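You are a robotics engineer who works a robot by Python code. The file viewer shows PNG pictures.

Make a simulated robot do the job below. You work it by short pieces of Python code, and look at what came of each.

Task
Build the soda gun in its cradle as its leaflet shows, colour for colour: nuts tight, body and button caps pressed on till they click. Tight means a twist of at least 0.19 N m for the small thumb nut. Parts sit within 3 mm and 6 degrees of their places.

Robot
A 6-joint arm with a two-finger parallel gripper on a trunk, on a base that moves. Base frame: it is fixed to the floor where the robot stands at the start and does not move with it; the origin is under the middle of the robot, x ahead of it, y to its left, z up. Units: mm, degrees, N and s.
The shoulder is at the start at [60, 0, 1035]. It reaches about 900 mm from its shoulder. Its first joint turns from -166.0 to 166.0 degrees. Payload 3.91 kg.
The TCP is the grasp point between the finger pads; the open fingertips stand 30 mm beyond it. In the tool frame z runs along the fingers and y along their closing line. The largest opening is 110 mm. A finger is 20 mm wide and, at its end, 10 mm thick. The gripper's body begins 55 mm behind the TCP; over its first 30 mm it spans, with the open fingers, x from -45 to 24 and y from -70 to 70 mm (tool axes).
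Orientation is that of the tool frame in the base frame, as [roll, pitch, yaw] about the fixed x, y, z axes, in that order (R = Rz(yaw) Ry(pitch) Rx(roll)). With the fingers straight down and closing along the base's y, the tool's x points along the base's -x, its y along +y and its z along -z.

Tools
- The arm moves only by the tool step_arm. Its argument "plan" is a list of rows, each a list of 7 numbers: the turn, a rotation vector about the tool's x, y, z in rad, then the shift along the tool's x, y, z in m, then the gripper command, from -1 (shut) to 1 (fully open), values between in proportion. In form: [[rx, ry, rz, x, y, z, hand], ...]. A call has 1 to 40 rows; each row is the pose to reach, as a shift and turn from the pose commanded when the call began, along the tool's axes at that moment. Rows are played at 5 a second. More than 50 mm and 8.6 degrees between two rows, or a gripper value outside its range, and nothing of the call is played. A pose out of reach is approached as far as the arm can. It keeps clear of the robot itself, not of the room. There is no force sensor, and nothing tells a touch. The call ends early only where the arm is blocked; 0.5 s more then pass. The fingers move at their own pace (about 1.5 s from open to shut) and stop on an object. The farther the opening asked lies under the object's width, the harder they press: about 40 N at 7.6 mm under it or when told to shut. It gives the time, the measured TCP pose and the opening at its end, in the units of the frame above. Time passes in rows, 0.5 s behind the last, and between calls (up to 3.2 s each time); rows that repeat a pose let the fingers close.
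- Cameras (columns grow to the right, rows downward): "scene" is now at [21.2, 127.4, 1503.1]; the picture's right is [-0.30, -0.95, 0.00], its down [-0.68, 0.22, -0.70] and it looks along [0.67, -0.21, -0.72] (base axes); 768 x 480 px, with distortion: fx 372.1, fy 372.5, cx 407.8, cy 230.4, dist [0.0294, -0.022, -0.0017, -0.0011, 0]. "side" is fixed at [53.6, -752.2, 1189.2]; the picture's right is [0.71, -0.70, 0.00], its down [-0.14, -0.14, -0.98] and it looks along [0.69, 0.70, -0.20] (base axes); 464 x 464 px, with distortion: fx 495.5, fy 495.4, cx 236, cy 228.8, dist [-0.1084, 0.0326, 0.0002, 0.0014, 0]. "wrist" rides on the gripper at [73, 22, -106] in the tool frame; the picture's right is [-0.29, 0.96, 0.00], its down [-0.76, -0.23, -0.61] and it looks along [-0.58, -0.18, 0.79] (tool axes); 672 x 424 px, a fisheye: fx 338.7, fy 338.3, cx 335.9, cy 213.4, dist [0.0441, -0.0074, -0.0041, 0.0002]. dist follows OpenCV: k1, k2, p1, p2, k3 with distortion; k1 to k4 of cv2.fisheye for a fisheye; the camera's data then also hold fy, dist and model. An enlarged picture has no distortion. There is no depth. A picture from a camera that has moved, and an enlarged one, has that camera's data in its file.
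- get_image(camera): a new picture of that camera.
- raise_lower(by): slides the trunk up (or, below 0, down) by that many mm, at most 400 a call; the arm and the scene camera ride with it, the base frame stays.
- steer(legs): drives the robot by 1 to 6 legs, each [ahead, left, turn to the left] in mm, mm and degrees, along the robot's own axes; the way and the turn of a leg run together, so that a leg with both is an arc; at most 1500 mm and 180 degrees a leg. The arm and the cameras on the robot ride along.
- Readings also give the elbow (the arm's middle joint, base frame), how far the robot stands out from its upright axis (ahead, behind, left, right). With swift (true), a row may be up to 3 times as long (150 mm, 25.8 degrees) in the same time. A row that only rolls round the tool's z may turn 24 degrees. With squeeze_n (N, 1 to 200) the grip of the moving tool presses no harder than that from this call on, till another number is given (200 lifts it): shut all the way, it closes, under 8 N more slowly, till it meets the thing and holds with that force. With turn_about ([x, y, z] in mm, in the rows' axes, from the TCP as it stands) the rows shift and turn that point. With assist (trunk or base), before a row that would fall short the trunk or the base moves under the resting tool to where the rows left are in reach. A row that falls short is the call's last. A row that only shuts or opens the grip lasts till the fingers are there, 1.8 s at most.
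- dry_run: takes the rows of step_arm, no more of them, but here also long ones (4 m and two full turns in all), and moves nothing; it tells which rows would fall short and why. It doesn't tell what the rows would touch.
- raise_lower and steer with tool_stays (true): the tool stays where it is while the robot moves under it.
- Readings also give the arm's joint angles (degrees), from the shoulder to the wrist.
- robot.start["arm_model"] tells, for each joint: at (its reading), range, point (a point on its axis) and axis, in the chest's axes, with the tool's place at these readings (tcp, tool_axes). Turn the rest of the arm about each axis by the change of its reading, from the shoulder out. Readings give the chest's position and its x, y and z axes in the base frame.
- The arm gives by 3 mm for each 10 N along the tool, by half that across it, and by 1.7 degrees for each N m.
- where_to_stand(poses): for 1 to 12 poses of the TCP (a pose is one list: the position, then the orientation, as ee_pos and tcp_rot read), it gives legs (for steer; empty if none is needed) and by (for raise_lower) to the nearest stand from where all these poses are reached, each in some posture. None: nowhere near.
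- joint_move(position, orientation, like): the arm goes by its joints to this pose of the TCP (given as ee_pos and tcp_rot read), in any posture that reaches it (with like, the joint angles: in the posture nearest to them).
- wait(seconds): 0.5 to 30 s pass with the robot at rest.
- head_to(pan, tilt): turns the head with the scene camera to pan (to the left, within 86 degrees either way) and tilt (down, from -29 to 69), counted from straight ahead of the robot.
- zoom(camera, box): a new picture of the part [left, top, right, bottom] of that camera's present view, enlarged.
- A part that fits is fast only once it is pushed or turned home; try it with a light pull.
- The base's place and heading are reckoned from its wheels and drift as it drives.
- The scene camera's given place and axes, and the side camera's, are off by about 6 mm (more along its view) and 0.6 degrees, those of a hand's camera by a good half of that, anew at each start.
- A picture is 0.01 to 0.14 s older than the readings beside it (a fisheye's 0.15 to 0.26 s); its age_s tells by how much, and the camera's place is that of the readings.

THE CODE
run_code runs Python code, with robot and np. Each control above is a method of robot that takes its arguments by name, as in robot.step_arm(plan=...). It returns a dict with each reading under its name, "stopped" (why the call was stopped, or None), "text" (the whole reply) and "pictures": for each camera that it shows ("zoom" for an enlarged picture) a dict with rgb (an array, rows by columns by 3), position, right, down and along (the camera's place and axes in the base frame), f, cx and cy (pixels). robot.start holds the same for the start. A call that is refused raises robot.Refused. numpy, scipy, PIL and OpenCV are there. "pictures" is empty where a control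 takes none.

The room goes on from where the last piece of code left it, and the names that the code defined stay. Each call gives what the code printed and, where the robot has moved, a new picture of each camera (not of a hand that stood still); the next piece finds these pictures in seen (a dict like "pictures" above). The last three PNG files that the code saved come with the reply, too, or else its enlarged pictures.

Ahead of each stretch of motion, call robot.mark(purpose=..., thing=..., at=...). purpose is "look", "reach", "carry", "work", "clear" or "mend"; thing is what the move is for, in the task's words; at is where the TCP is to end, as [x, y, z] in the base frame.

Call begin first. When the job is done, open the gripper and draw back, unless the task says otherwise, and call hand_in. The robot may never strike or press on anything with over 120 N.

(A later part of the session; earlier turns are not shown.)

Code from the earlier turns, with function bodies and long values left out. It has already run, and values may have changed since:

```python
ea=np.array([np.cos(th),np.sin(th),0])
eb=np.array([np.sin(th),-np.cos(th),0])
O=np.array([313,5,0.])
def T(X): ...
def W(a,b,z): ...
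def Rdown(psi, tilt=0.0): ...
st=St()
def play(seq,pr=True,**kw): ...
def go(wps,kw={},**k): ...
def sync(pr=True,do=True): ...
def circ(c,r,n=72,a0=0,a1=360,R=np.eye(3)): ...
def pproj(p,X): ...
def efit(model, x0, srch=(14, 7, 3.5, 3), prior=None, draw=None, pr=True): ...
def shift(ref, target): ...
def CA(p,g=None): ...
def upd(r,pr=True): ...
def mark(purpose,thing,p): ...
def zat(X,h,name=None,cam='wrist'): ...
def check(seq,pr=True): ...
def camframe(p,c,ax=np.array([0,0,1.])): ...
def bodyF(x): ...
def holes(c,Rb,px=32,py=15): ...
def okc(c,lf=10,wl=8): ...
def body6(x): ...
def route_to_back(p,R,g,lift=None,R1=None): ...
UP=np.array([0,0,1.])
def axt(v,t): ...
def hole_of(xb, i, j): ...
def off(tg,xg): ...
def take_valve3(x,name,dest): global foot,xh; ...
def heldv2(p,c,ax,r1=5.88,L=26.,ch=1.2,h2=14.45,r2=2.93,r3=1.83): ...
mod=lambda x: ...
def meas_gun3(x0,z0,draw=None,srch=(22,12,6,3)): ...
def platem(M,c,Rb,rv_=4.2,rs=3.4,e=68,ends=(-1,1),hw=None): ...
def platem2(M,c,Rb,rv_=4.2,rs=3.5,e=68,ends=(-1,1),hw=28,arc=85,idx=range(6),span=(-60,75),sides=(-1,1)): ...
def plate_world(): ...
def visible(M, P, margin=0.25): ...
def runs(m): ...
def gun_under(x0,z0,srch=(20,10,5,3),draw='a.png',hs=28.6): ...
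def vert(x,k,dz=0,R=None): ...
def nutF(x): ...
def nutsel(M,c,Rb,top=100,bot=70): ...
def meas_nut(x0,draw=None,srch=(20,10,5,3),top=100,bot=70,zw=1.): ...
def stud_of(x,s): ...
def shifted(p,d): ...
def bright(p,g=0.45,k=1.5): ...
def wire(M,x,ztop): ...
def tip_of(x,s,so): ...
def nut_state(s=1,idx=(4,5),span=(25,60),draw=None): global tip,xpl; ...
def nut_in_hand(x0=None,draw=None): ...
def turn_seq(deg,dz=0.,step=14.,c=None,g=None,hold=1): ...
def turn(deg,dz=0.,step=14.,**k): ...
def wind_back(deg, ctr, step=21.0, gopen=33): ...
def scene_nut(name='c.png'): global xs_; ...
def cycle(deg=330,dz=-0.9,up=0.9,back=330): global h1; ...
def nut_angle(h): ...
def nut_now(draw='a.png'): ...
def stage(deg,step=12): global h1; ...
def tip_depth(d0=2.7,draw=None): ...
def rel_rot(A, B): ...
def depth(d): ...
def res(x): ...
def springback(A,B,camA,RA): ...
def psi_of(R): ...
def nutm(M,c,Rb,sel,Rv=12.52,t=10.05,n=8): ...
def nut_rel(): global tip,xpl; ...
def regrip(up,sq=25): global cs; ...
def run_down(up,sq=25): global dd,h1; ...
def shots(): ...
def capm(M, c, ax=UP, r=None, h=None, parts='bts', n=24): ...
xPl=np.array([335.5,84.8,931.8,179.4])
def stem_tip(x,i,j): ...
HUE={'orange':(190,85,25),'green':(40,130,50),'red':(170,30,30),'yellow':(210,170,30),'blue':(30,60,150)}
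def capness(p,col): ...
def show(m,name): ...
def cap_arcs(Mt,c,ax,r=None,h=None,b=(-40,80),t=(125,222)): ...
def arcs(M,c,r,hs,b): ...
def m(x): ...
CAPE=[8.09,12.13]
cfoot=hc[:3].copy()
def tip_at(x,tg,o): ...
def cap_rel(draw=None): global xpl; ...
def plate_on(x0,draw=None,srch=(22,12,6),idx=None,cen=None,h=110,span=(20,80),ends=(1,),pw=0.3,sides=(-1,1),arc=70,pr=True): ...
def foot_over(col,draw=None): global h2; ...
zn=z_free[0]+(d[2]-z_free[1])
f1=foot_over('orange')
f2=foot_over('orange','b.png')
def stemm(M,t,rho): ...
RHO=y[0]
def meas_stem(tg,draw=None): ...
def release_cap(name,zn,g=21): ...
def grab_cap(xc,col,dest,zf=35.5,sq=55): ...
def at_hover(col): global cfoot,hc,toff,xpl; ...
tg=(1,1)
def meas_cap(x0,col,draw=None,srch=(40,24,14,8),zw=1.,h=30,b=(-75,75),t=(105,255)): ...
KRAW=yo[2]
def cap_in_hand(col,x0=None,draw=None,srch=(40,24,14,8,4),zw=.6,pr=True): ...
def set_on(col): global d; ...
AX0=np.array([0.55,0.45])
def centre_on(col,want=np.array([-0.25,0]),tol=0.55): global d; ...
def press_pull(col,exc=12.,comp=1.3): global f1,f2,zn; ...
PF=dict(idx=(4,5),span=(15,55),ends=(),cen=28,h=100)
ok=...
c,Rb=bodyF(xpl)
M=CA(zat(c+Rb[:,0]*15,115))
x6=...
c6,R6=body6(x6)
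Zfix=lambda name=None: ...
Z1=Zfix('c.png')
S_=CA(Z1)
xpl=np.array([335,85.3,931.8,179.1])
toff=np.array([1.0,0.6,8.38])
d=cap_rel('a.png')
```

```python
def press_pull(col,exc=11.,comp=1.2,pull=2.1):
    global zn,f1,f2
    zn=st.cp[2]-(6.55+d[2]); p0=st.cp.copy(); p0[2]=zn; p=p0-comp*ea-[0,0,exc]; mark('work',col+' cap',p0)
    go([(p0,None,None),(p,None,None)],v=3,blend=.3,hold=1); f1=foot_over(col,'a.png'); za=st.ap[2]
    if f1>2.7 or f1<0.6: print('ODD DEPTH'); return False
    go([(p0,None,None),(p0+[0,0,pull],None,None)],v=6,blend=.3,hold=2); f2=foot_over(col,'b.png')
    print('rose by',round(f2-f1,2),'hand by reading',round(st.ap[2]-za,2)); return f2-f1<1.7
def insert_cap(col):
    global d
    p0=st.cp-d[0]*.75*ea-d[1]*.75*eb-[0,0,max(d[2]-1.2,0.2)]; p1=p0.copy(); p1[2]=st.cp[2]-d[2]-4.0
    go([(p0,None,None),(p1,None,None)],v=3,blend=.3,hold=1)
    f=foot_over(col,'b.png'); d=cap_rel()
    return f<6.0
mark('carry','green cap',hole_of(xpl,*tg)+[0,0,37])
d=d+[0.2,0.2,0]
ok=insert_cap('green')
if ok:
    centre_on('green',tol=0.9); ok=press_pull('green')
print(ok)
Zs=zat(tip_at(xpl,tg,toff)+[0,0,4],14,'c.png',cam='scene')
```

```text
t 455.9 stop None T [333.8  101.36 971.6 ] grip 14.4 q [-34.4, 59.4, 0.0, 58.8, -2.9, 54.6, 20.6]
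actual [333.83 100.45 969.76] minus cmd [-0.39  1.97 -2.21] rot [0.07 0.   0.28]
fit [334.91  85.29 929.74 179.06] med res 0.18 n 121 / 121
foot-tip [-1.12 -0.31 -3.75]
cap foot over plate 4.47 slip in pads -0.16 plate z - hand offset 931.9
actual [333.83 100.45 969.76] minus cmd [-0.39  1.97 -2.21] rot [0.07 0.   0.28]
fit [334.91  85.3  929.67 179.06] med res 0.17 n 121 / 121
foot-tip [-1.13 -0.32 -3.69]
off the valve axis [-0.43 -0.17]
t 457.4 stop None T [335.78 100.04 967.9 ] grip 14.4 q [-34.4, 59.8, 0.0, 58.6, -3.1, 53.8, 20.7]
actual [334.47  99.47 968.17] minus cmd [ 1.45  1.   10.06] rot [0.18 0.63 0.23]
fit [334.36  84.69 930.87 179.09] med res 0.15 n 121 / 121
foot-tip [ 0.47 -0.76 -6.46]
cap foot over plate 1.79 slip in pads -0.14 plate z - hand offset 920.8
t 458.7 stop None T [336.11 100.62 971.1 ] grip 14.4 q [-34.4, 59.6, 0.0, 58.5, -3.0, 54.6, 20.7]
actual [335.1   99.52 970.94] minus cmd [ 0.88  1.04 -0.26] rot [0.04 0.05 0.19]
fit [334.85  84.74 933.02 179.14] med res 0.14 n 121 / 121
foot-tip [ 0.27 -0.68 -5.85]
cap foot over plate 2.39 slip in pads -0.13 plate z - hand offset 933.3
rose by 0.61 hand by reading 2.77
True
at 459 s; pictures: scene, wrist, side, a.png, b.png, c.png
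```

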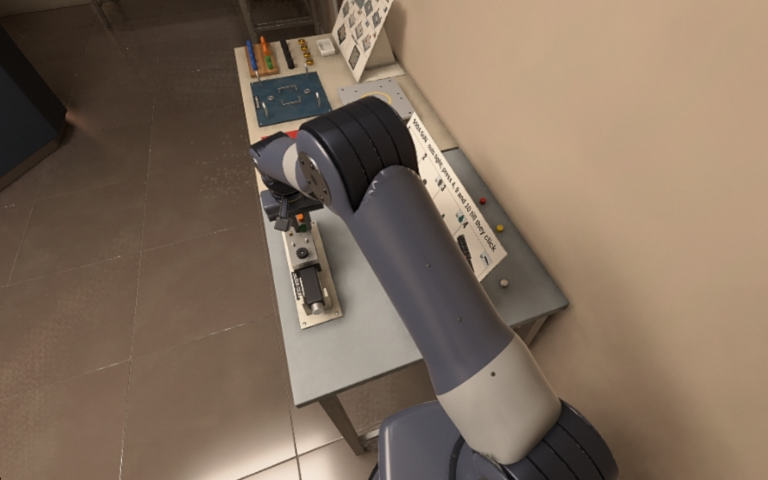

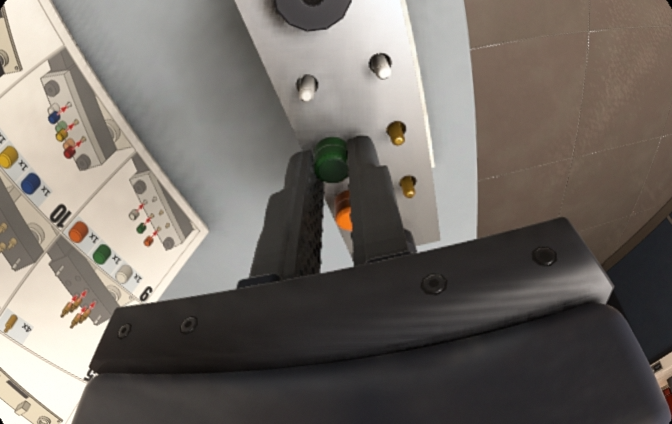

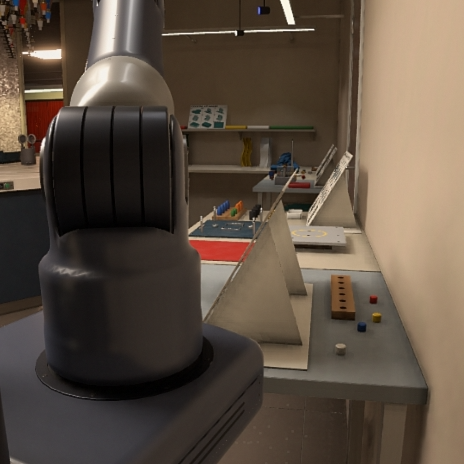

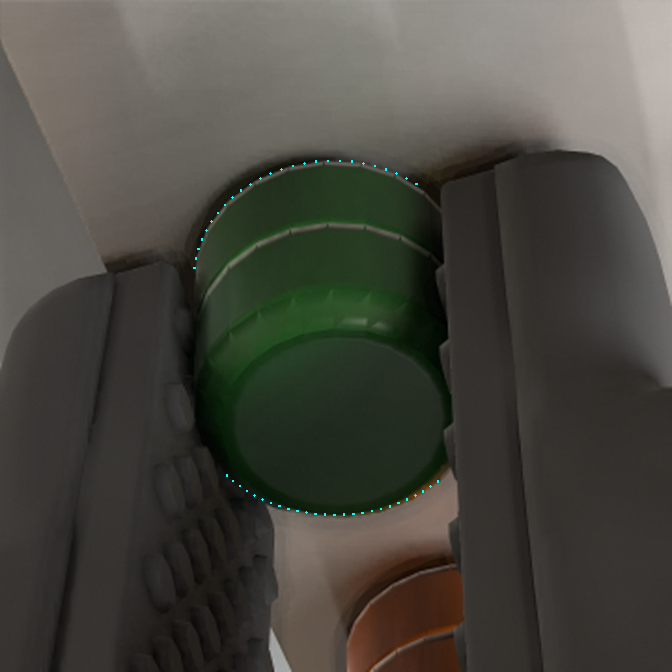

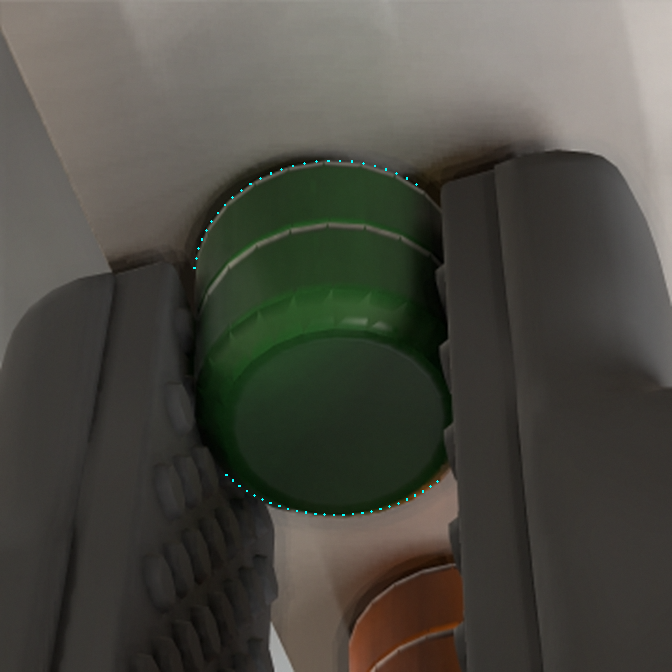

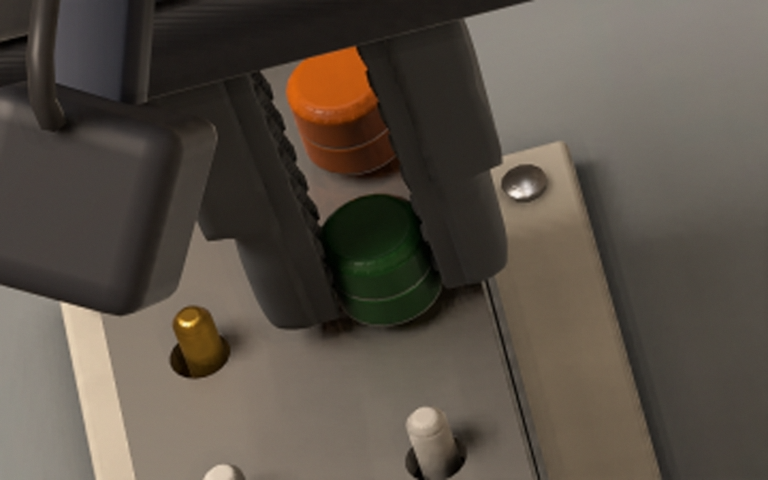

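```python
r=robot.wait(seconds=1.0); upd(r,True); f2=foot_over('green','b.png'); print(st.w.get('age_s'))
Zs=zat(tip_at(np.array([335,85.3,931.8,179.1]),tg,toff)+[0,0,4],14,'c.png',cam='scene')
```

```text
t 459.7 stop None T [336.11 100.62 971.3 ] grip 14.4 q [-34.4, 59.6, 0.0, 58.5, -3.0, 54.6, 20.7]
actual [335.06  99.58 971.15] minus cmd [ 0.84  1.1  -0.05] rot [0.05 0.06 0.19]
fit [334.8   84.74 932.83 179.13] med res 0.13 n 121 / 121
foot-tip [ 0.27 -0.63 -5.45]
cap foot over plate 2.78 slip in pads -0.14 plate z - hand offset 932.9
0.206
at 460 s; pictures: scene, wrist, side, b.png, c.png
```

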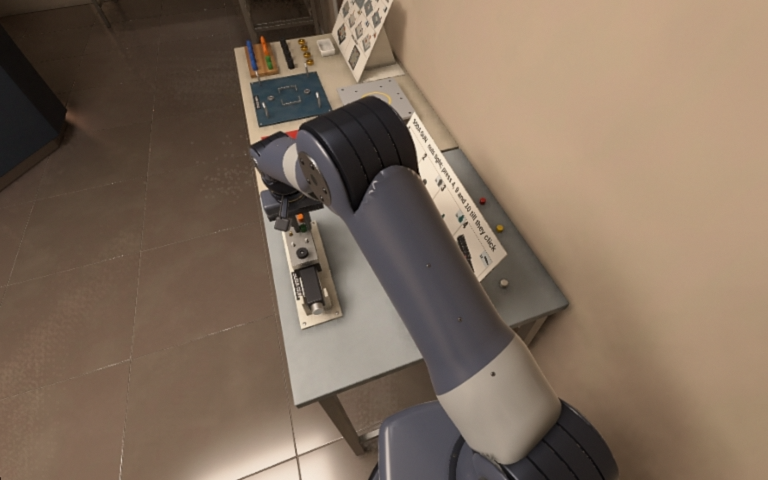

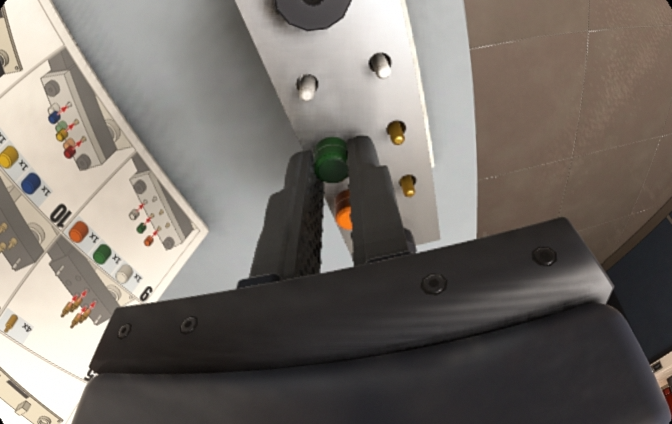

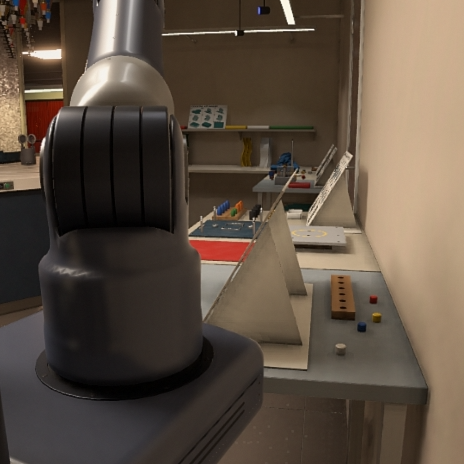

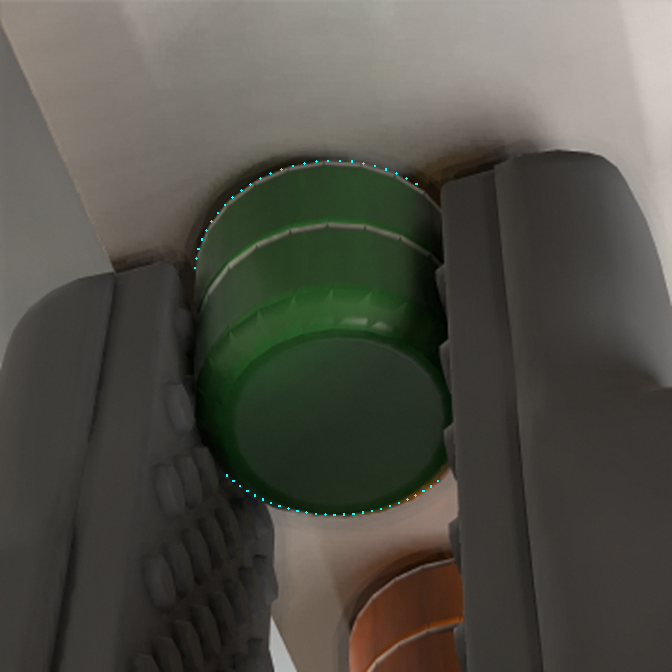

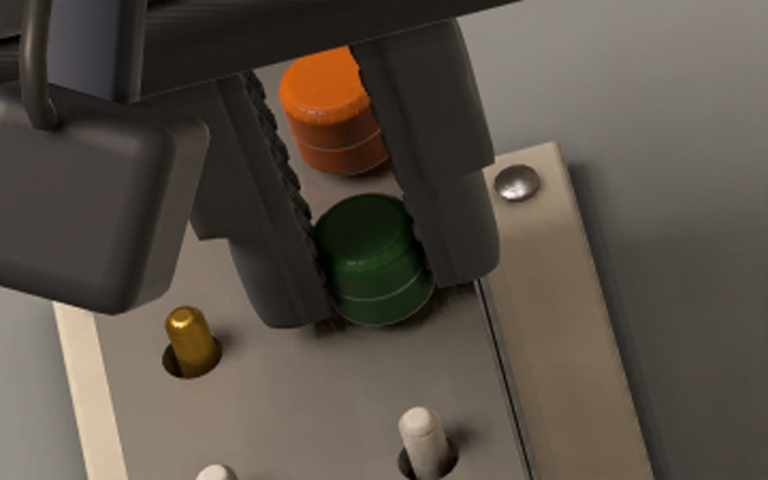

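```python
go([(st.cp+[0,0,1.1],None,None)],v=2,hold=3); f3=foot_over('green','b.png')
```

```text
t 460.6 stop None T [335.81 100.54 971.4 ] grip 14.4 q [-34.4, 59.5, 0.0, 58.8, -3.1, 54.4, 20.7]
actual [334.97  99.26 969.47] minus cmd [ 0.76  0.79 -2.83] rot [-0.02  0.25  0.35]
fit [334.95  84.45 931.08 178.96] med res 0.17 n 121 / 121
foot-tip [ 0.11 -0.62 -5.38]
cap foot over plate 2.86 slip in pads -0.14 plate z - hand offset 933.9
at 461 s; pictures: scene, wrist, side, b.png
```

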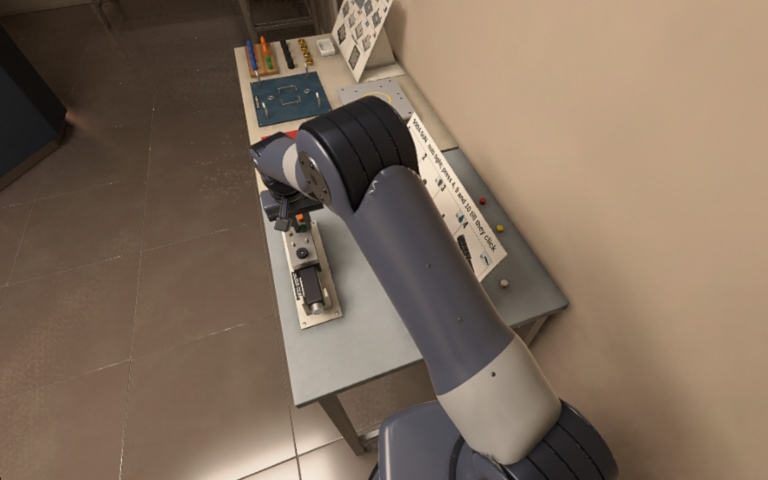

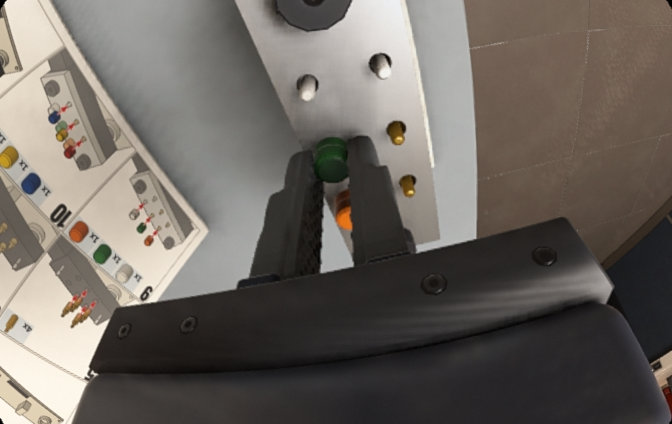

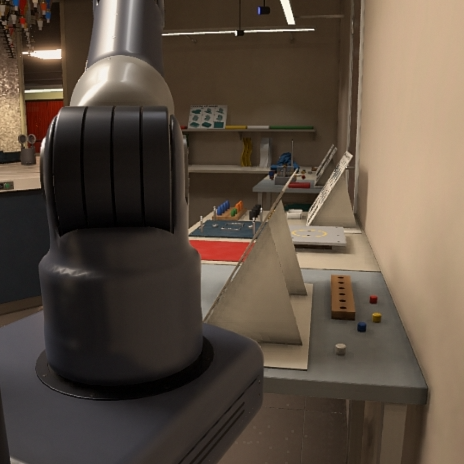

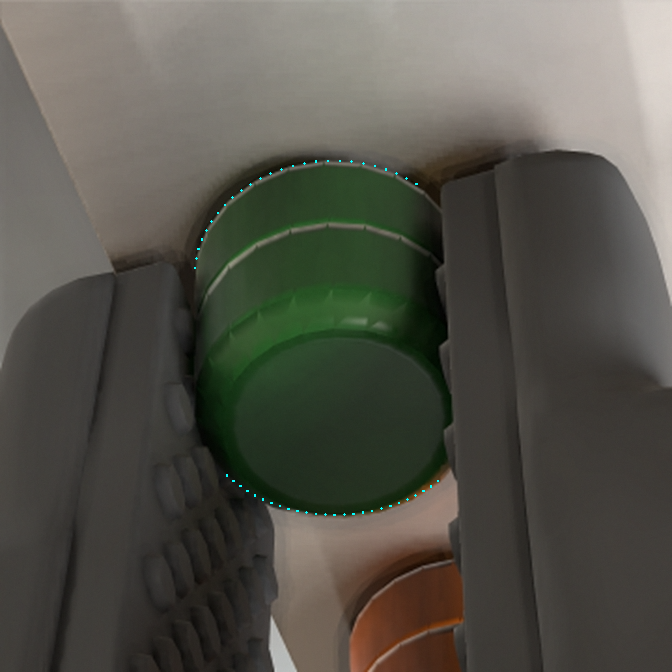

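```python
ENDX=85.0
def plate_fit(x0,hs,span,cen,h=100,end=False,draw=None,srch=(22,12,6),pr=True,spanF=None,nut=False):
    x0=np.array(x0[:4],float); c,Rb=bodyF(x0); M=CA(zat(c+Rb[:,0]*cen,h))
    def m(x,edges=True):
        c,Rb=bodyF(x); yb=Rb[:,1]*np.sign(Rb[:,1]@eb); o=[]
        for ij in hs:
            hh=hole_of(x,*ij); F,_=camframe(M,hh); o.append((M,circ(hh,4.4,20,-70,70,F),0))
        if end: o.append((M,c+Rb[:,0]*ENDX+np.linspace(-25,25,30)[:,None]*yb,0))
        o.append((M,c+yb*27.96+np.linspace(*span,40)[:,None]*Rb[:,0],0))
        if edges: o.append((M,c-yb*27.96+np.linspace(*(spanF or span),40)[:,None]*Rb[:,0],0))
        return o
    y=efit(lambda y:m([y[0],y[1],x0[2]+y[2],x0[3]],False),[x0[0],x0[1],0],srch=srch,prior=lambda y:[y[2]*4],pr=False)
    return efit(m,[y[0],y[1],x0[2]+y[2],x0[3]],srch=(7,4,3),draw=draw,prior=lambda x:[(x[2]-x0[2])*.3,(x[3]-179.25)*1],pr=pr)
def cap_rel(draw=None):
    global xpl
    sync(do=False); xpl=plate_fit(np.r_[xpl[:2],931.8+0.5*np.clip((st.ap-st.cp)[2]+.5,-1,1),xpl[3]],draw=draw,**PF); d=T(st.ap+st.aR@cfoot)-T(tip_at(xpl,tg,toff)); print('foot-tip',d); return d
def release_cap(name,zn,g=21):
    p=st.cp.copy(); p[2]=zn+0.3; mark('clear',name,p+[0,0,30]); play([(p,st.cR,0),(p,st.cR,g),(p,st.cR,g)],pr=False)
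release_cap('green cap',zn)
tg=(0,1); PF=dict(hs=[(1,-1),(2,-1)],span=(-15,30),cen=5,h=105)
Rp=Rdown(0,3); up=Rp.T@UP; ref=np.array([0,0,29.5])-up*6
pg=tip_at([335.3,84.6,931.8,179.2],tg,[0.6,0.45,1.8])-Rp@ref+0.3*ea-1.2*eb
mark('reach','orange cap',pg)
go([(st.cp+[0,0,15],None,22),(pg+[0,0,15],Rp,22),(pg+[0,0,11],Rp,22)],v=14,blend=4,hold=2); sync(do=False)
xpl=plate_fit(xpl,draw='a.png',**PF)
xo=meas_cap(T(tip_at(xpl,tg,[0.6,0.45,1.8])),'orange','b.png',zw=2,b=(-55,75),t=(115,235)); print('orange against its hole',xo-T(hole_of(xpl,*tg)))
xg_=meas_cap(T(tip_at(xpl,(1,1),[0.6,0.45,1.8])),'green','c.png',zw=2); print('green against its hole',xg_-T(hole_of(xpl,1,1)))
```

```text
t 463.4 stop None T [366.07  99.5  978.6 ] grip 22.4 q [-33.0, 65.9, 0.0, 43.7, -1.1, 67.5, 18.0]
actual [366.39 100.44 978.3 ] minus cmd [-0.47  2.03 -1.76] rot [-0.13  0.    0.28]
fit [334.55  85.6  931.47 179.12] med res 0.1 n 100 / 122
fit [367.23 100.47 935.31] med res 0.5 n 53 / 53
orange against its hole [0.45 0.37 3.85]
fit [335.5  100.95 934.48] med res 0.53 n 53 / 53
green against its hole [0.72 0.35 3.01]
at 463 s; pictures: scene, wrist, side, a.png, b.png, c.png
```

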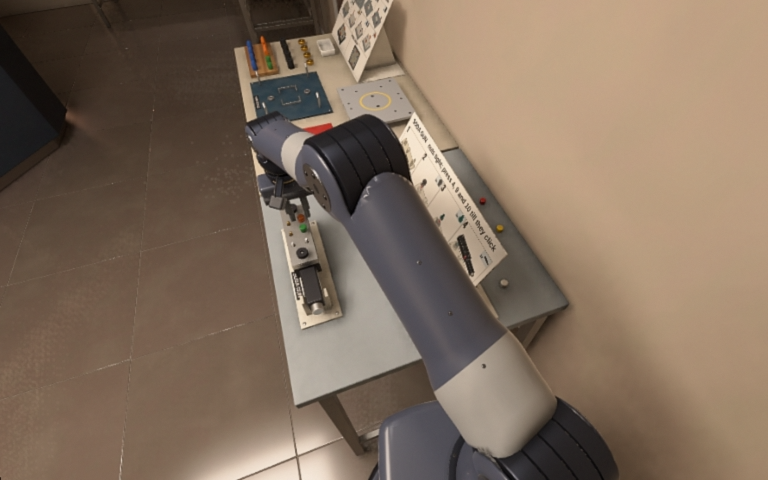

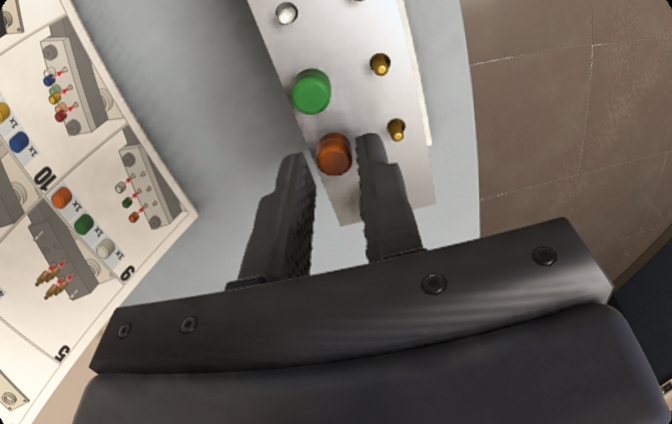

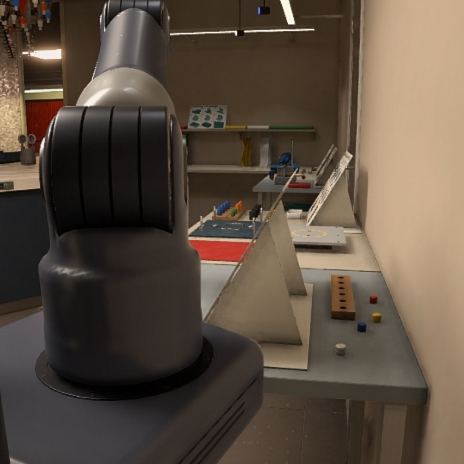

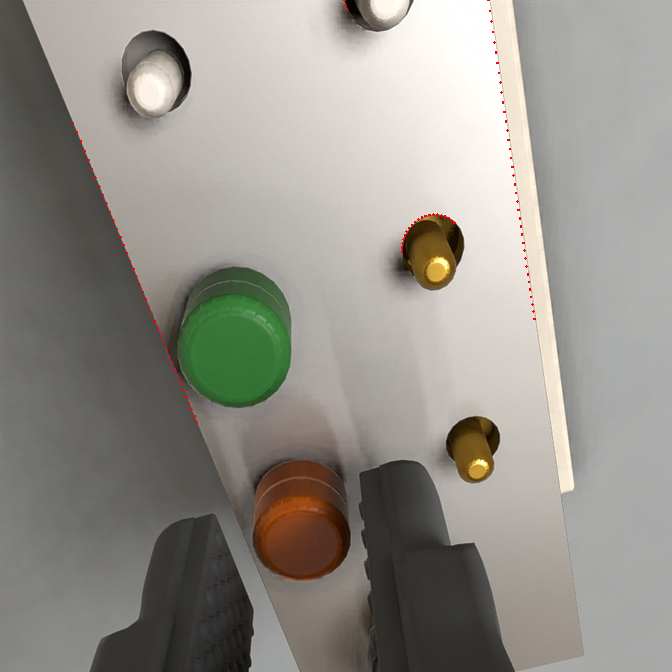

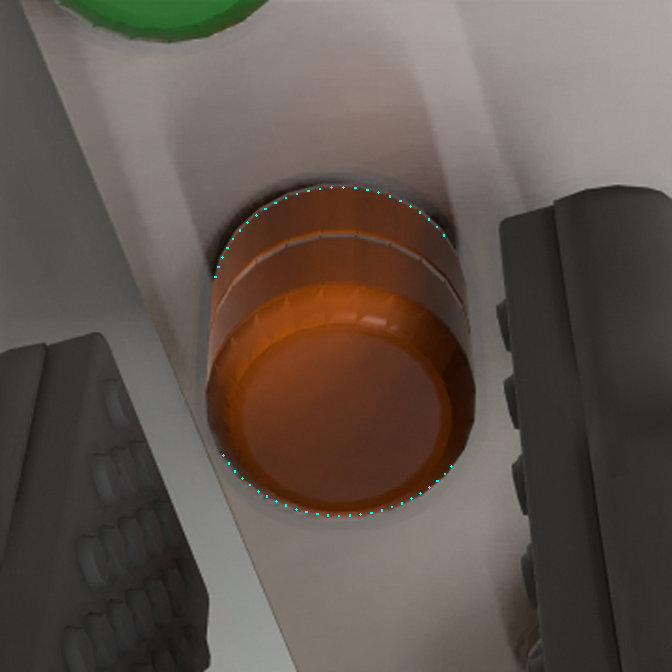

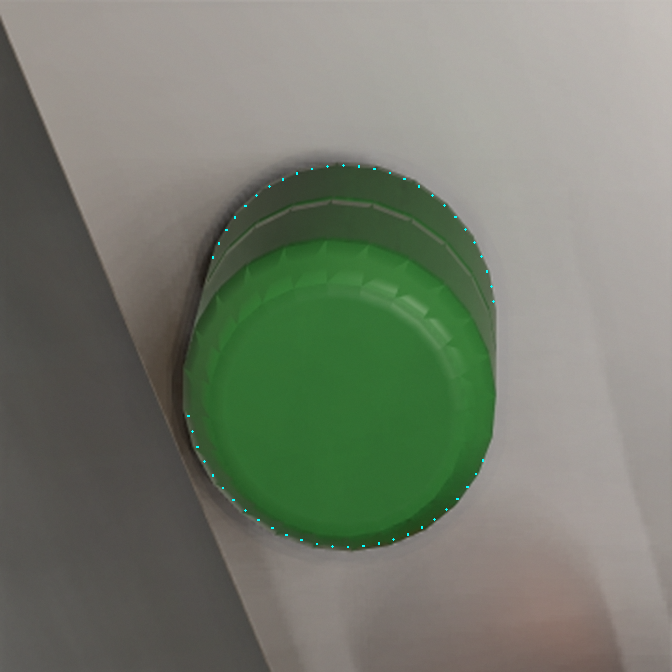

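```python
ft=tip_at(xpl,tg,[1.3,0.5,1.8]); pg=shift(ref,ft)
go([(pg,None,21)],v=8,hold=1); play([(st.cp,st.cR,0)],squeeze_n=55)
st.capz=st.cR.T@UP; st.capc=ref.copy(); toff=np.array([0.55,0.45,8.38]); PF=dict(hs=[(1,-1)],span=(-15,35),cen=5,h=105)
sync(do=False); hc=cap_in_hand('orange',draw='a.png'); cfoot=hc[:3].copy(); f1=foot_over('orange')
zn=st.cp[2]; mark('work','orange cap',st.cp+[0,0,2.6])
go([(st.cp+[0,0,2.6],None,None)],v=2,hold=3); f2=foot_over('orange','b.png'); print('rose by',f2-f1)
```

```text
t 464.3 stop None T [367.67 100.7  969.5 ] grip 22.4 q [-32.9, 66.8, 0.0, 43.6, -1.1, 66.7, 18.0]
t 464.9 stop None T [367.04 100.39 968.8 ] grip 14.8 q [-32.9, 66.8, 0.0, 43.7, -1.2, 66.7, 18.0]
actual [367.4  101.11 969.33] minus cmd [ 0.4   2.6  -1.15] rot [-0.22 -0.07  0.21]
fit [ 0.09 -0.35 35.24 -0.08 -0.04] med res 0.61 n 56 / 56
fit [ 0.82  0.08 34.18 -2.54  0.02] med res 0.53 n 56 / 56
actual [367.4  101.11 969.33] minus cmd [ 0.4   2.6  -1.15] rot [-0.22 -0.07  0.21]
fit [335.29  85.36 932.17 179.15] med res 0.1 n 95 / 102
foot-tip [ 0.27  0.81 -5.39]
cap foot over plate 2.98 slip in pads -0.0 plate z - hand offset 933.3
t 466.0 stop None T [367.9  100.37 970.1 ] grip 14.7 q [-32.9, 66.8, 0.0, 43.5, -1.1, 67.0, 18.0]
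actual [368.   100.17 970.41] minus cmd [ 1.    1.67 -2.68] rot [-0.26 -0.1   0.28]
fit [335.71  84.82 932.32 179.14] med res 0.07 n 95 / 102
foot-tip [ 0.43  0.45 -4.47]
cap foot over plate 3.89 slip in pads -0.02 plate z - hand offset 935.0
rose by 0.9119225336130392
at 466 s; pictures: scene, wrist, side, a.png, b.png
```

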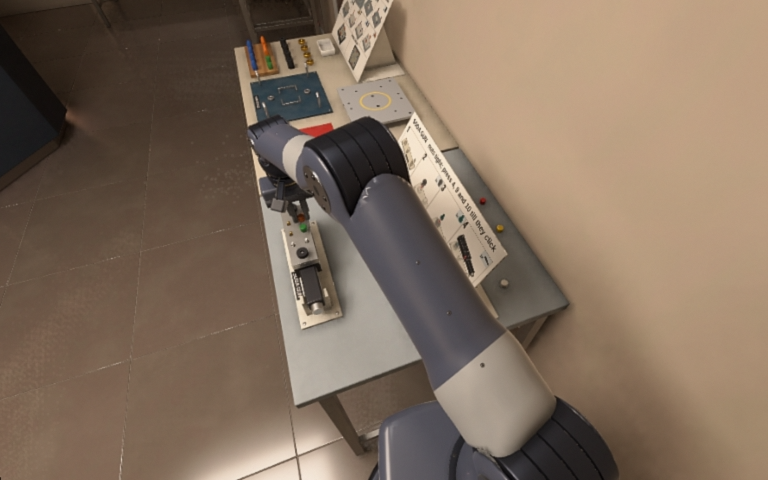

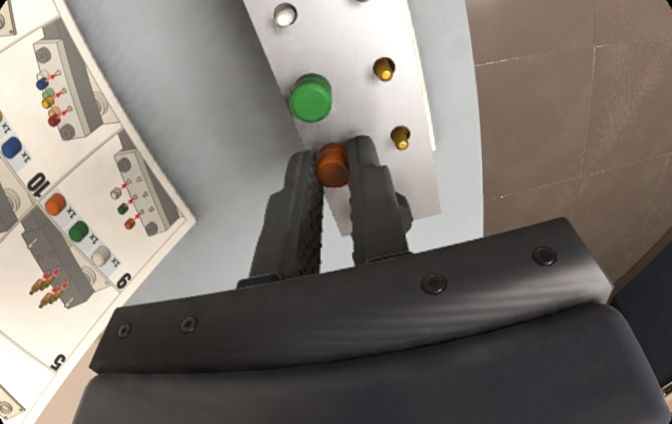

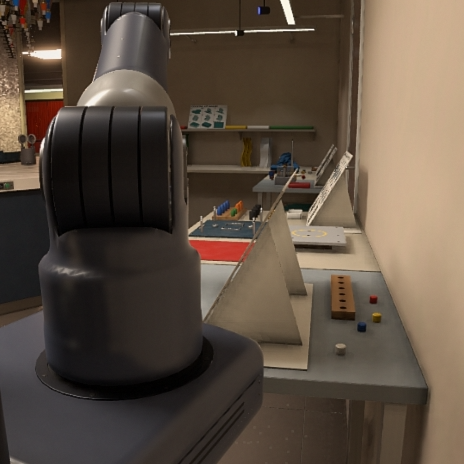

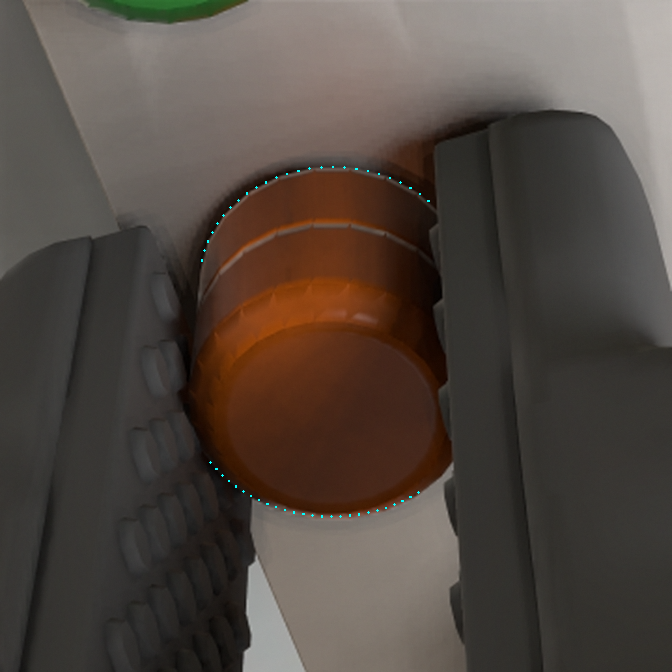

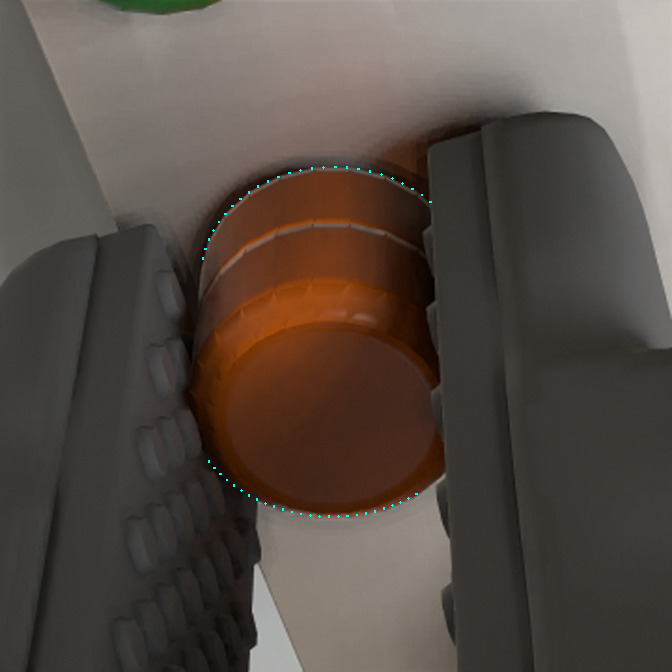

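```python
import inspect
print(HUE,CAPE,KRAW,ENDX,AX0,RHO,st.g,T(st.cp))
```

```text
{'orange': (190, 85, 25), 'green': (40, 130, 50), 'red': (170, 30, 30), 'yellow': (210, 170, 30), 'blue': (30, 60, 150)} [8.09, 12.13] 1.004006347925332 85.0 [0.55 0.45] 1.5723273943807903 0.0 [367.    98.5  973.09]
at 466 s; pictures: none, as the robot has not moved
```

```python
def at_hover(col):
    global hc,cfoot,xpl,toff
    sync(do=False); hc=cap_in_hand(col,draw='a.png'); cfoot=hc[:3].copy()
    xpl=plate_fit(xPl,draw='b.png',**PF); toff=meas_stem(tg,'c.png')
    print('foot-tip',T(st.ap+st.aR@cfoot)-T(tip_at(xpl,tg,toff)),'cap axis',T(O+st.aR@axt(st.capz,hc[3:5]))-T(O))
g0=st.g; st.g=21
Rw=Rdown(0,3); pw=W(98.4,500.4,838.5+30)-Rw@(np.array([0,0,29.5])-Rw.T@UP*6)
print(T(pw))
seq=route_to_back(pw,Rw,30,lift=st.cp+[0,0,45]); c=check(seq); print(c,okc(c))
st.g=g0
r=robot.get_image(camera='scene'); 
from PIL import Image
Image.fromarray(r['pictures']['scene']['rgb']).save('a.png')
r=robot.get_image(camera='wrist'); Image.fromarray(r['pictures']['wrist']['rgb']).save('b.png')
r=robot.get_image(camera='side'); Image.fromarray(r['pictures']['side']['rgb']).save('c.png')
```

```text
[ 96.86 500.4  903.96]
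rows 28 leaf (20, 'hand', 19) wall 43 max joint step 7.1 ik err 0.0 min|q5| 27.0 min q3 43.0 end [ 17.  48.   0. 103.   4.  27. -36.]
(20, 43, np.float64(7.0759563501980836), np.float64(1.6273458730008677e-11)) True
at 466 s; pictures: a.png, b.png, c.png
```

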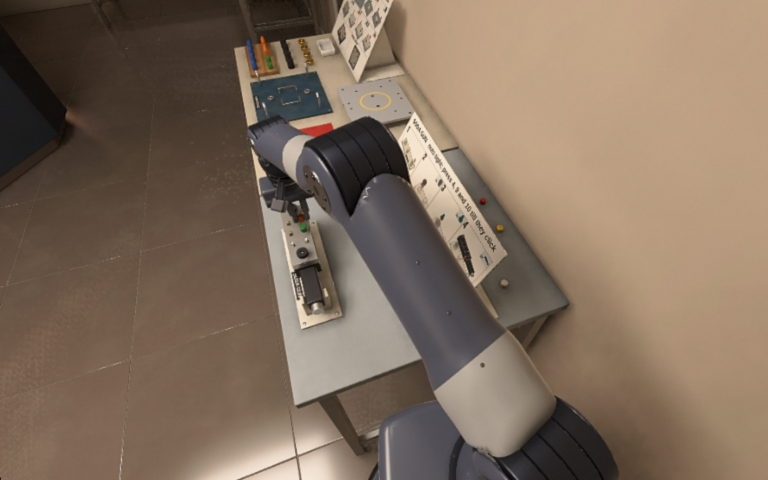

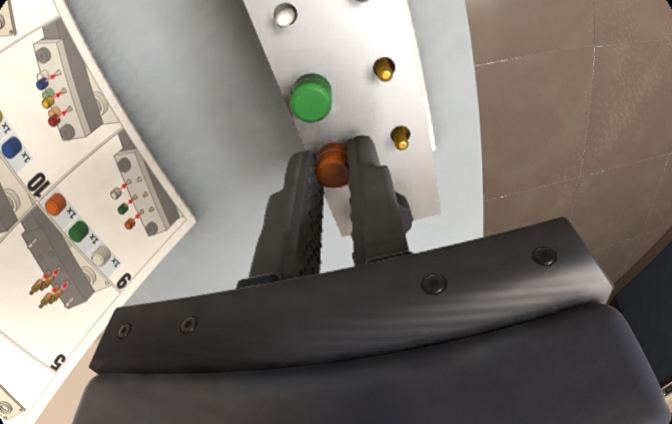

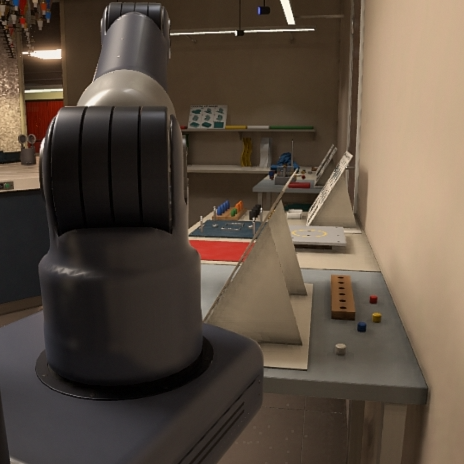

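```python
r=robot.zoom(camera='wrist',box=[0,130,200,330]); Image.fromarray(r['pictures']['zoom']['rgb']).rotate(-115,expand=True).save('a.png')
r=robot.zoom(camera='wrist',box=[0,10,150,180]); Image.fromarray(r['pictures']['zoom']['rgb']).rotate(-115,expand=True).save('b.png')
```

```text
at 466 s; pictures: a.png, b.png
```

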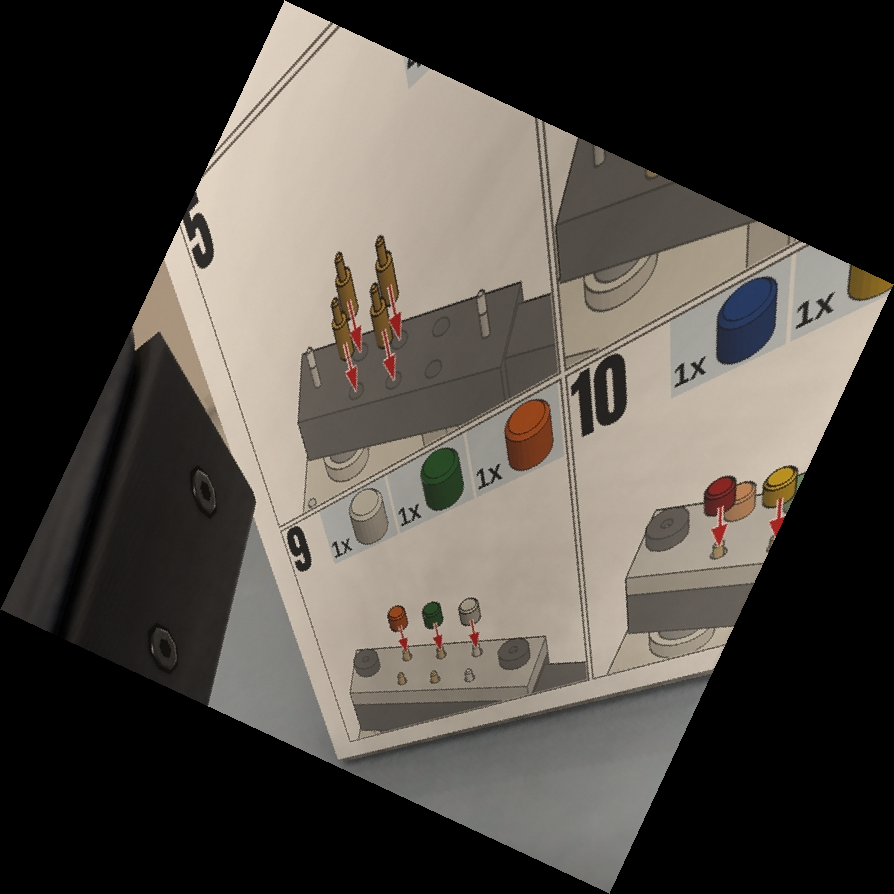

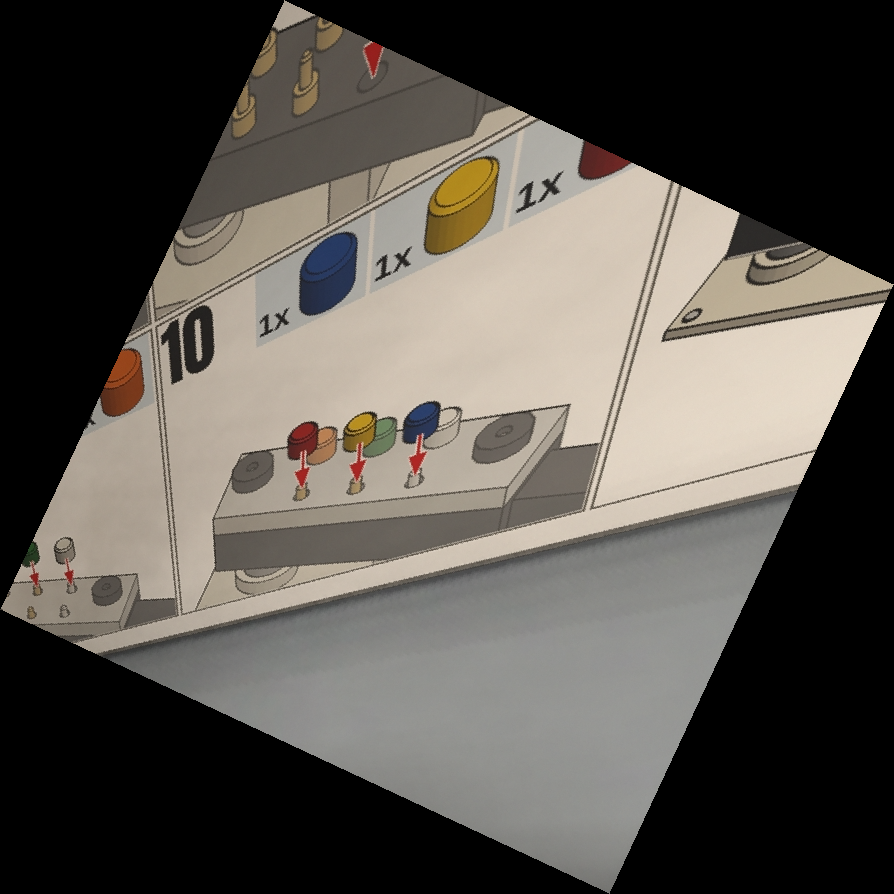

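```python
release_cap('orange cap',zn)
mark('reach','white cap',pw-[0,0,30])
seq=route_to_back(pw,Rw,30,lift=st.cp+[0,0,50]); c=check(seq); assert okc(c)
play(seq); sync(do=False)
xc=meas_cap([98.4,500.4,838.5],'white','a.png',zw=1); print(xc)
```

```text
rows 28 leaf (19, 'hand', 19) wall 43 max joint step 7.2 ik err 0.0 min|q5| 27.0 min q3 43.0 end [ 17.  48.   0. 103.   4.  27. -36.]
t 473.2 stop None T [ 97.87 502.28 904.  ] grip 30.2 q [17.4, 47.7, 0.0, 102.8, 3.9, 27.0, -36.2]
actual [ 98.14 502.05 904.49] minus cmd [1.28 1.65 0.53] rot [0.06 0.05 0.21]
fit [ 98.22 503.19 840.24] med res 0.37 n 53 / 53
[ 98.22 503.19 840.24]
at 473 s; pictures: scene, wrist, side, a.png
```

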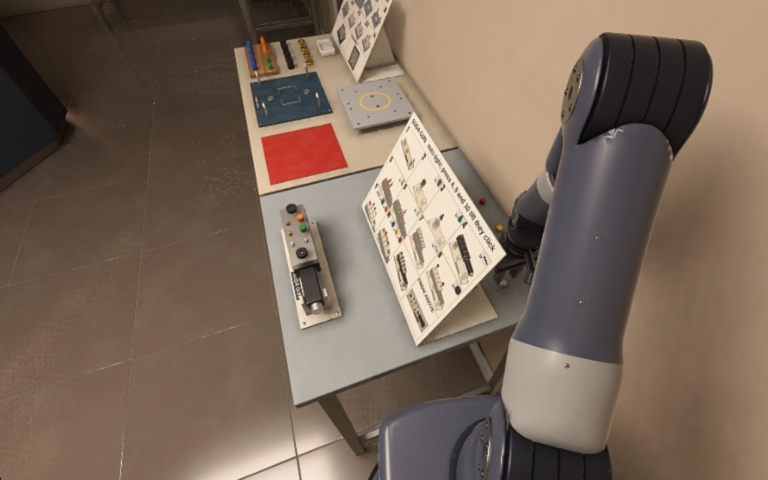

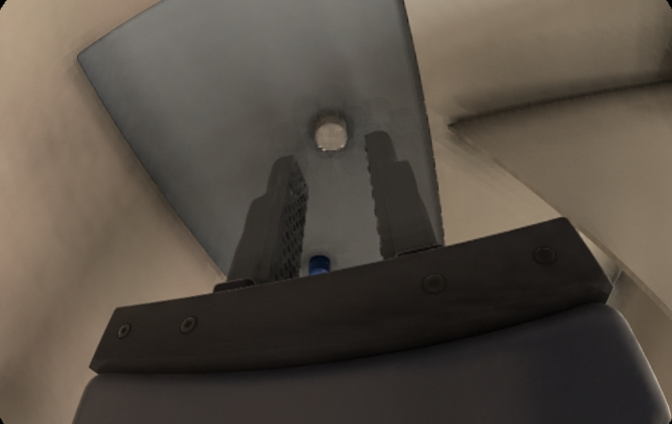

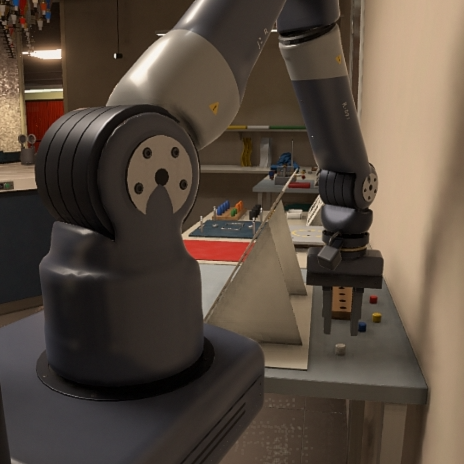

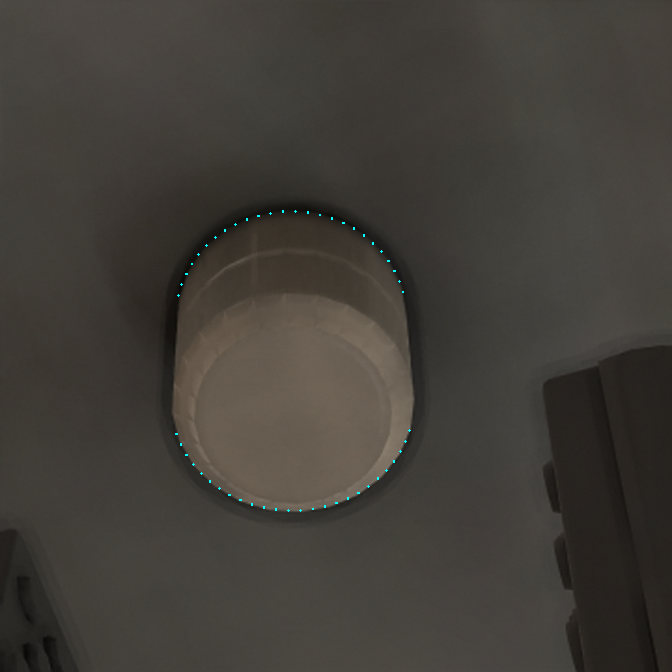

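```python
def meas_cap(x0,col,draw=None,srch=(40,24,14,8),zw=1.,h=30,b=(-75,75),t=(105,255)):
    M=capness(CA(zat(W(x0[0],x0[1],x0[2]+6),h)),col); rr,hh=(7.95,12.0) if col in HUE else (8.05,12.1)
    m=lambda x:cap_arcs(M,W(*x),UP,rr,hh,b,t)
    y=efit(lambda y:m([y[0],y[1],x0[2]])[1:],x0[:2],srch=srch,pr=False)
    x=efit(m,np.r_[y,x0[2]],srch=(12,6,4,3),prior=lambda x:[(x[2]-x0[2])*zw])
    if draw: show(m(x),draw)
    return x
for zw in (0.01,1,3): xc=meas_cap([98.4,502.4,838.5],'white','a.png',zw=zw)
print(st.aR.T@(W(*xc)-st.ap))
```

```text
fit [ 99.09 503.45 838.43] med res 0.33 n 53 / 53
fit [ 99.09 503.45 838.43] med res 0.31 n 53 / 53
fit [ 99.07 503.44 838.46] med res 0.32 n 53 / 53
[ 2.58 -1.46 65.99]
at 473 s; pictures: a.png
```

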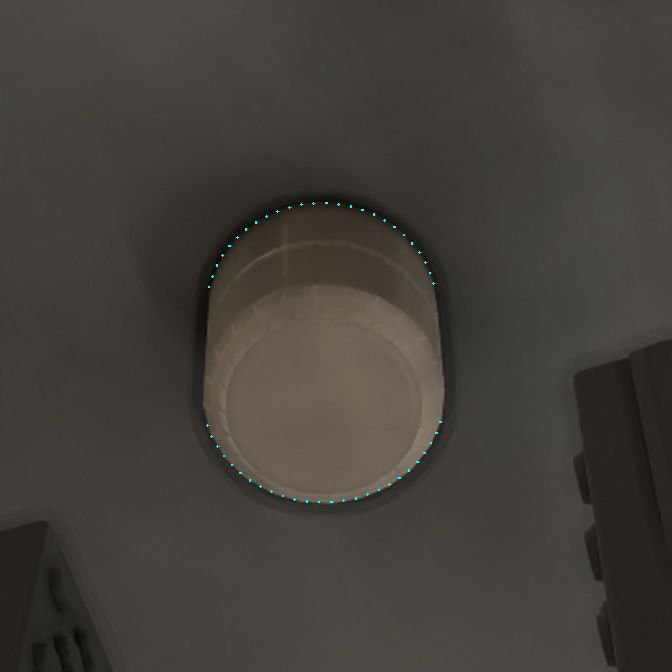

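```python
tg=(2,1); col='white'
dest=stem_tip(xPl,*tg)+[0,0,30]
ok=grab_cap(xc,col,dest); print(ok)
if ok:
    sync(do=False); hc=cap_in_hand(col,draw='a.png'); print(hc, st.capc, st.capz)
```

```text
t 474.7 stop None T [ 97.22 503.78 872.4 ] grip 23.8 q [17.7, 52.7, 0.0, 101.8, 4.6, 23.0, -37.2]
actual [ 95.7  504.2  871.81] minus cmd [-0.52  2.37 -1.57] rot [ 0.08 -0.08  0.25]
fit [ 97.68 504.91 837.96] med res 0.39 n 53 / 53
off in tool [-0.56 -0.76 -1.59]
t 475.4 stop None T [ 96.94 503.47 872.  ] grip 14.7 q [17.6, 52.8, 0.0, 101.8, 4.5, 23.0, -37.1]
True
actual [ 95.48 503.85 871.45] minus cmd [-0.73  1.34 -1.93] rot [ 0.07 -0.12  0.27]
fit [-0.02  0.09 33.36 -1.19 -0.1 ] med res 0.29 n 56 / 56
fit [-0.3   0.01 33.89 -1.17 -0.1 ] med res 0.27 n 56 / 56
[-0.3   0.01 33.89 -1.17 -0.1 ] [-0.25 -0.   33.9 ] [-0.05  0.   -1.  ]
at 475 s; pictures: scene, wrist, side, b.png, a.png
```

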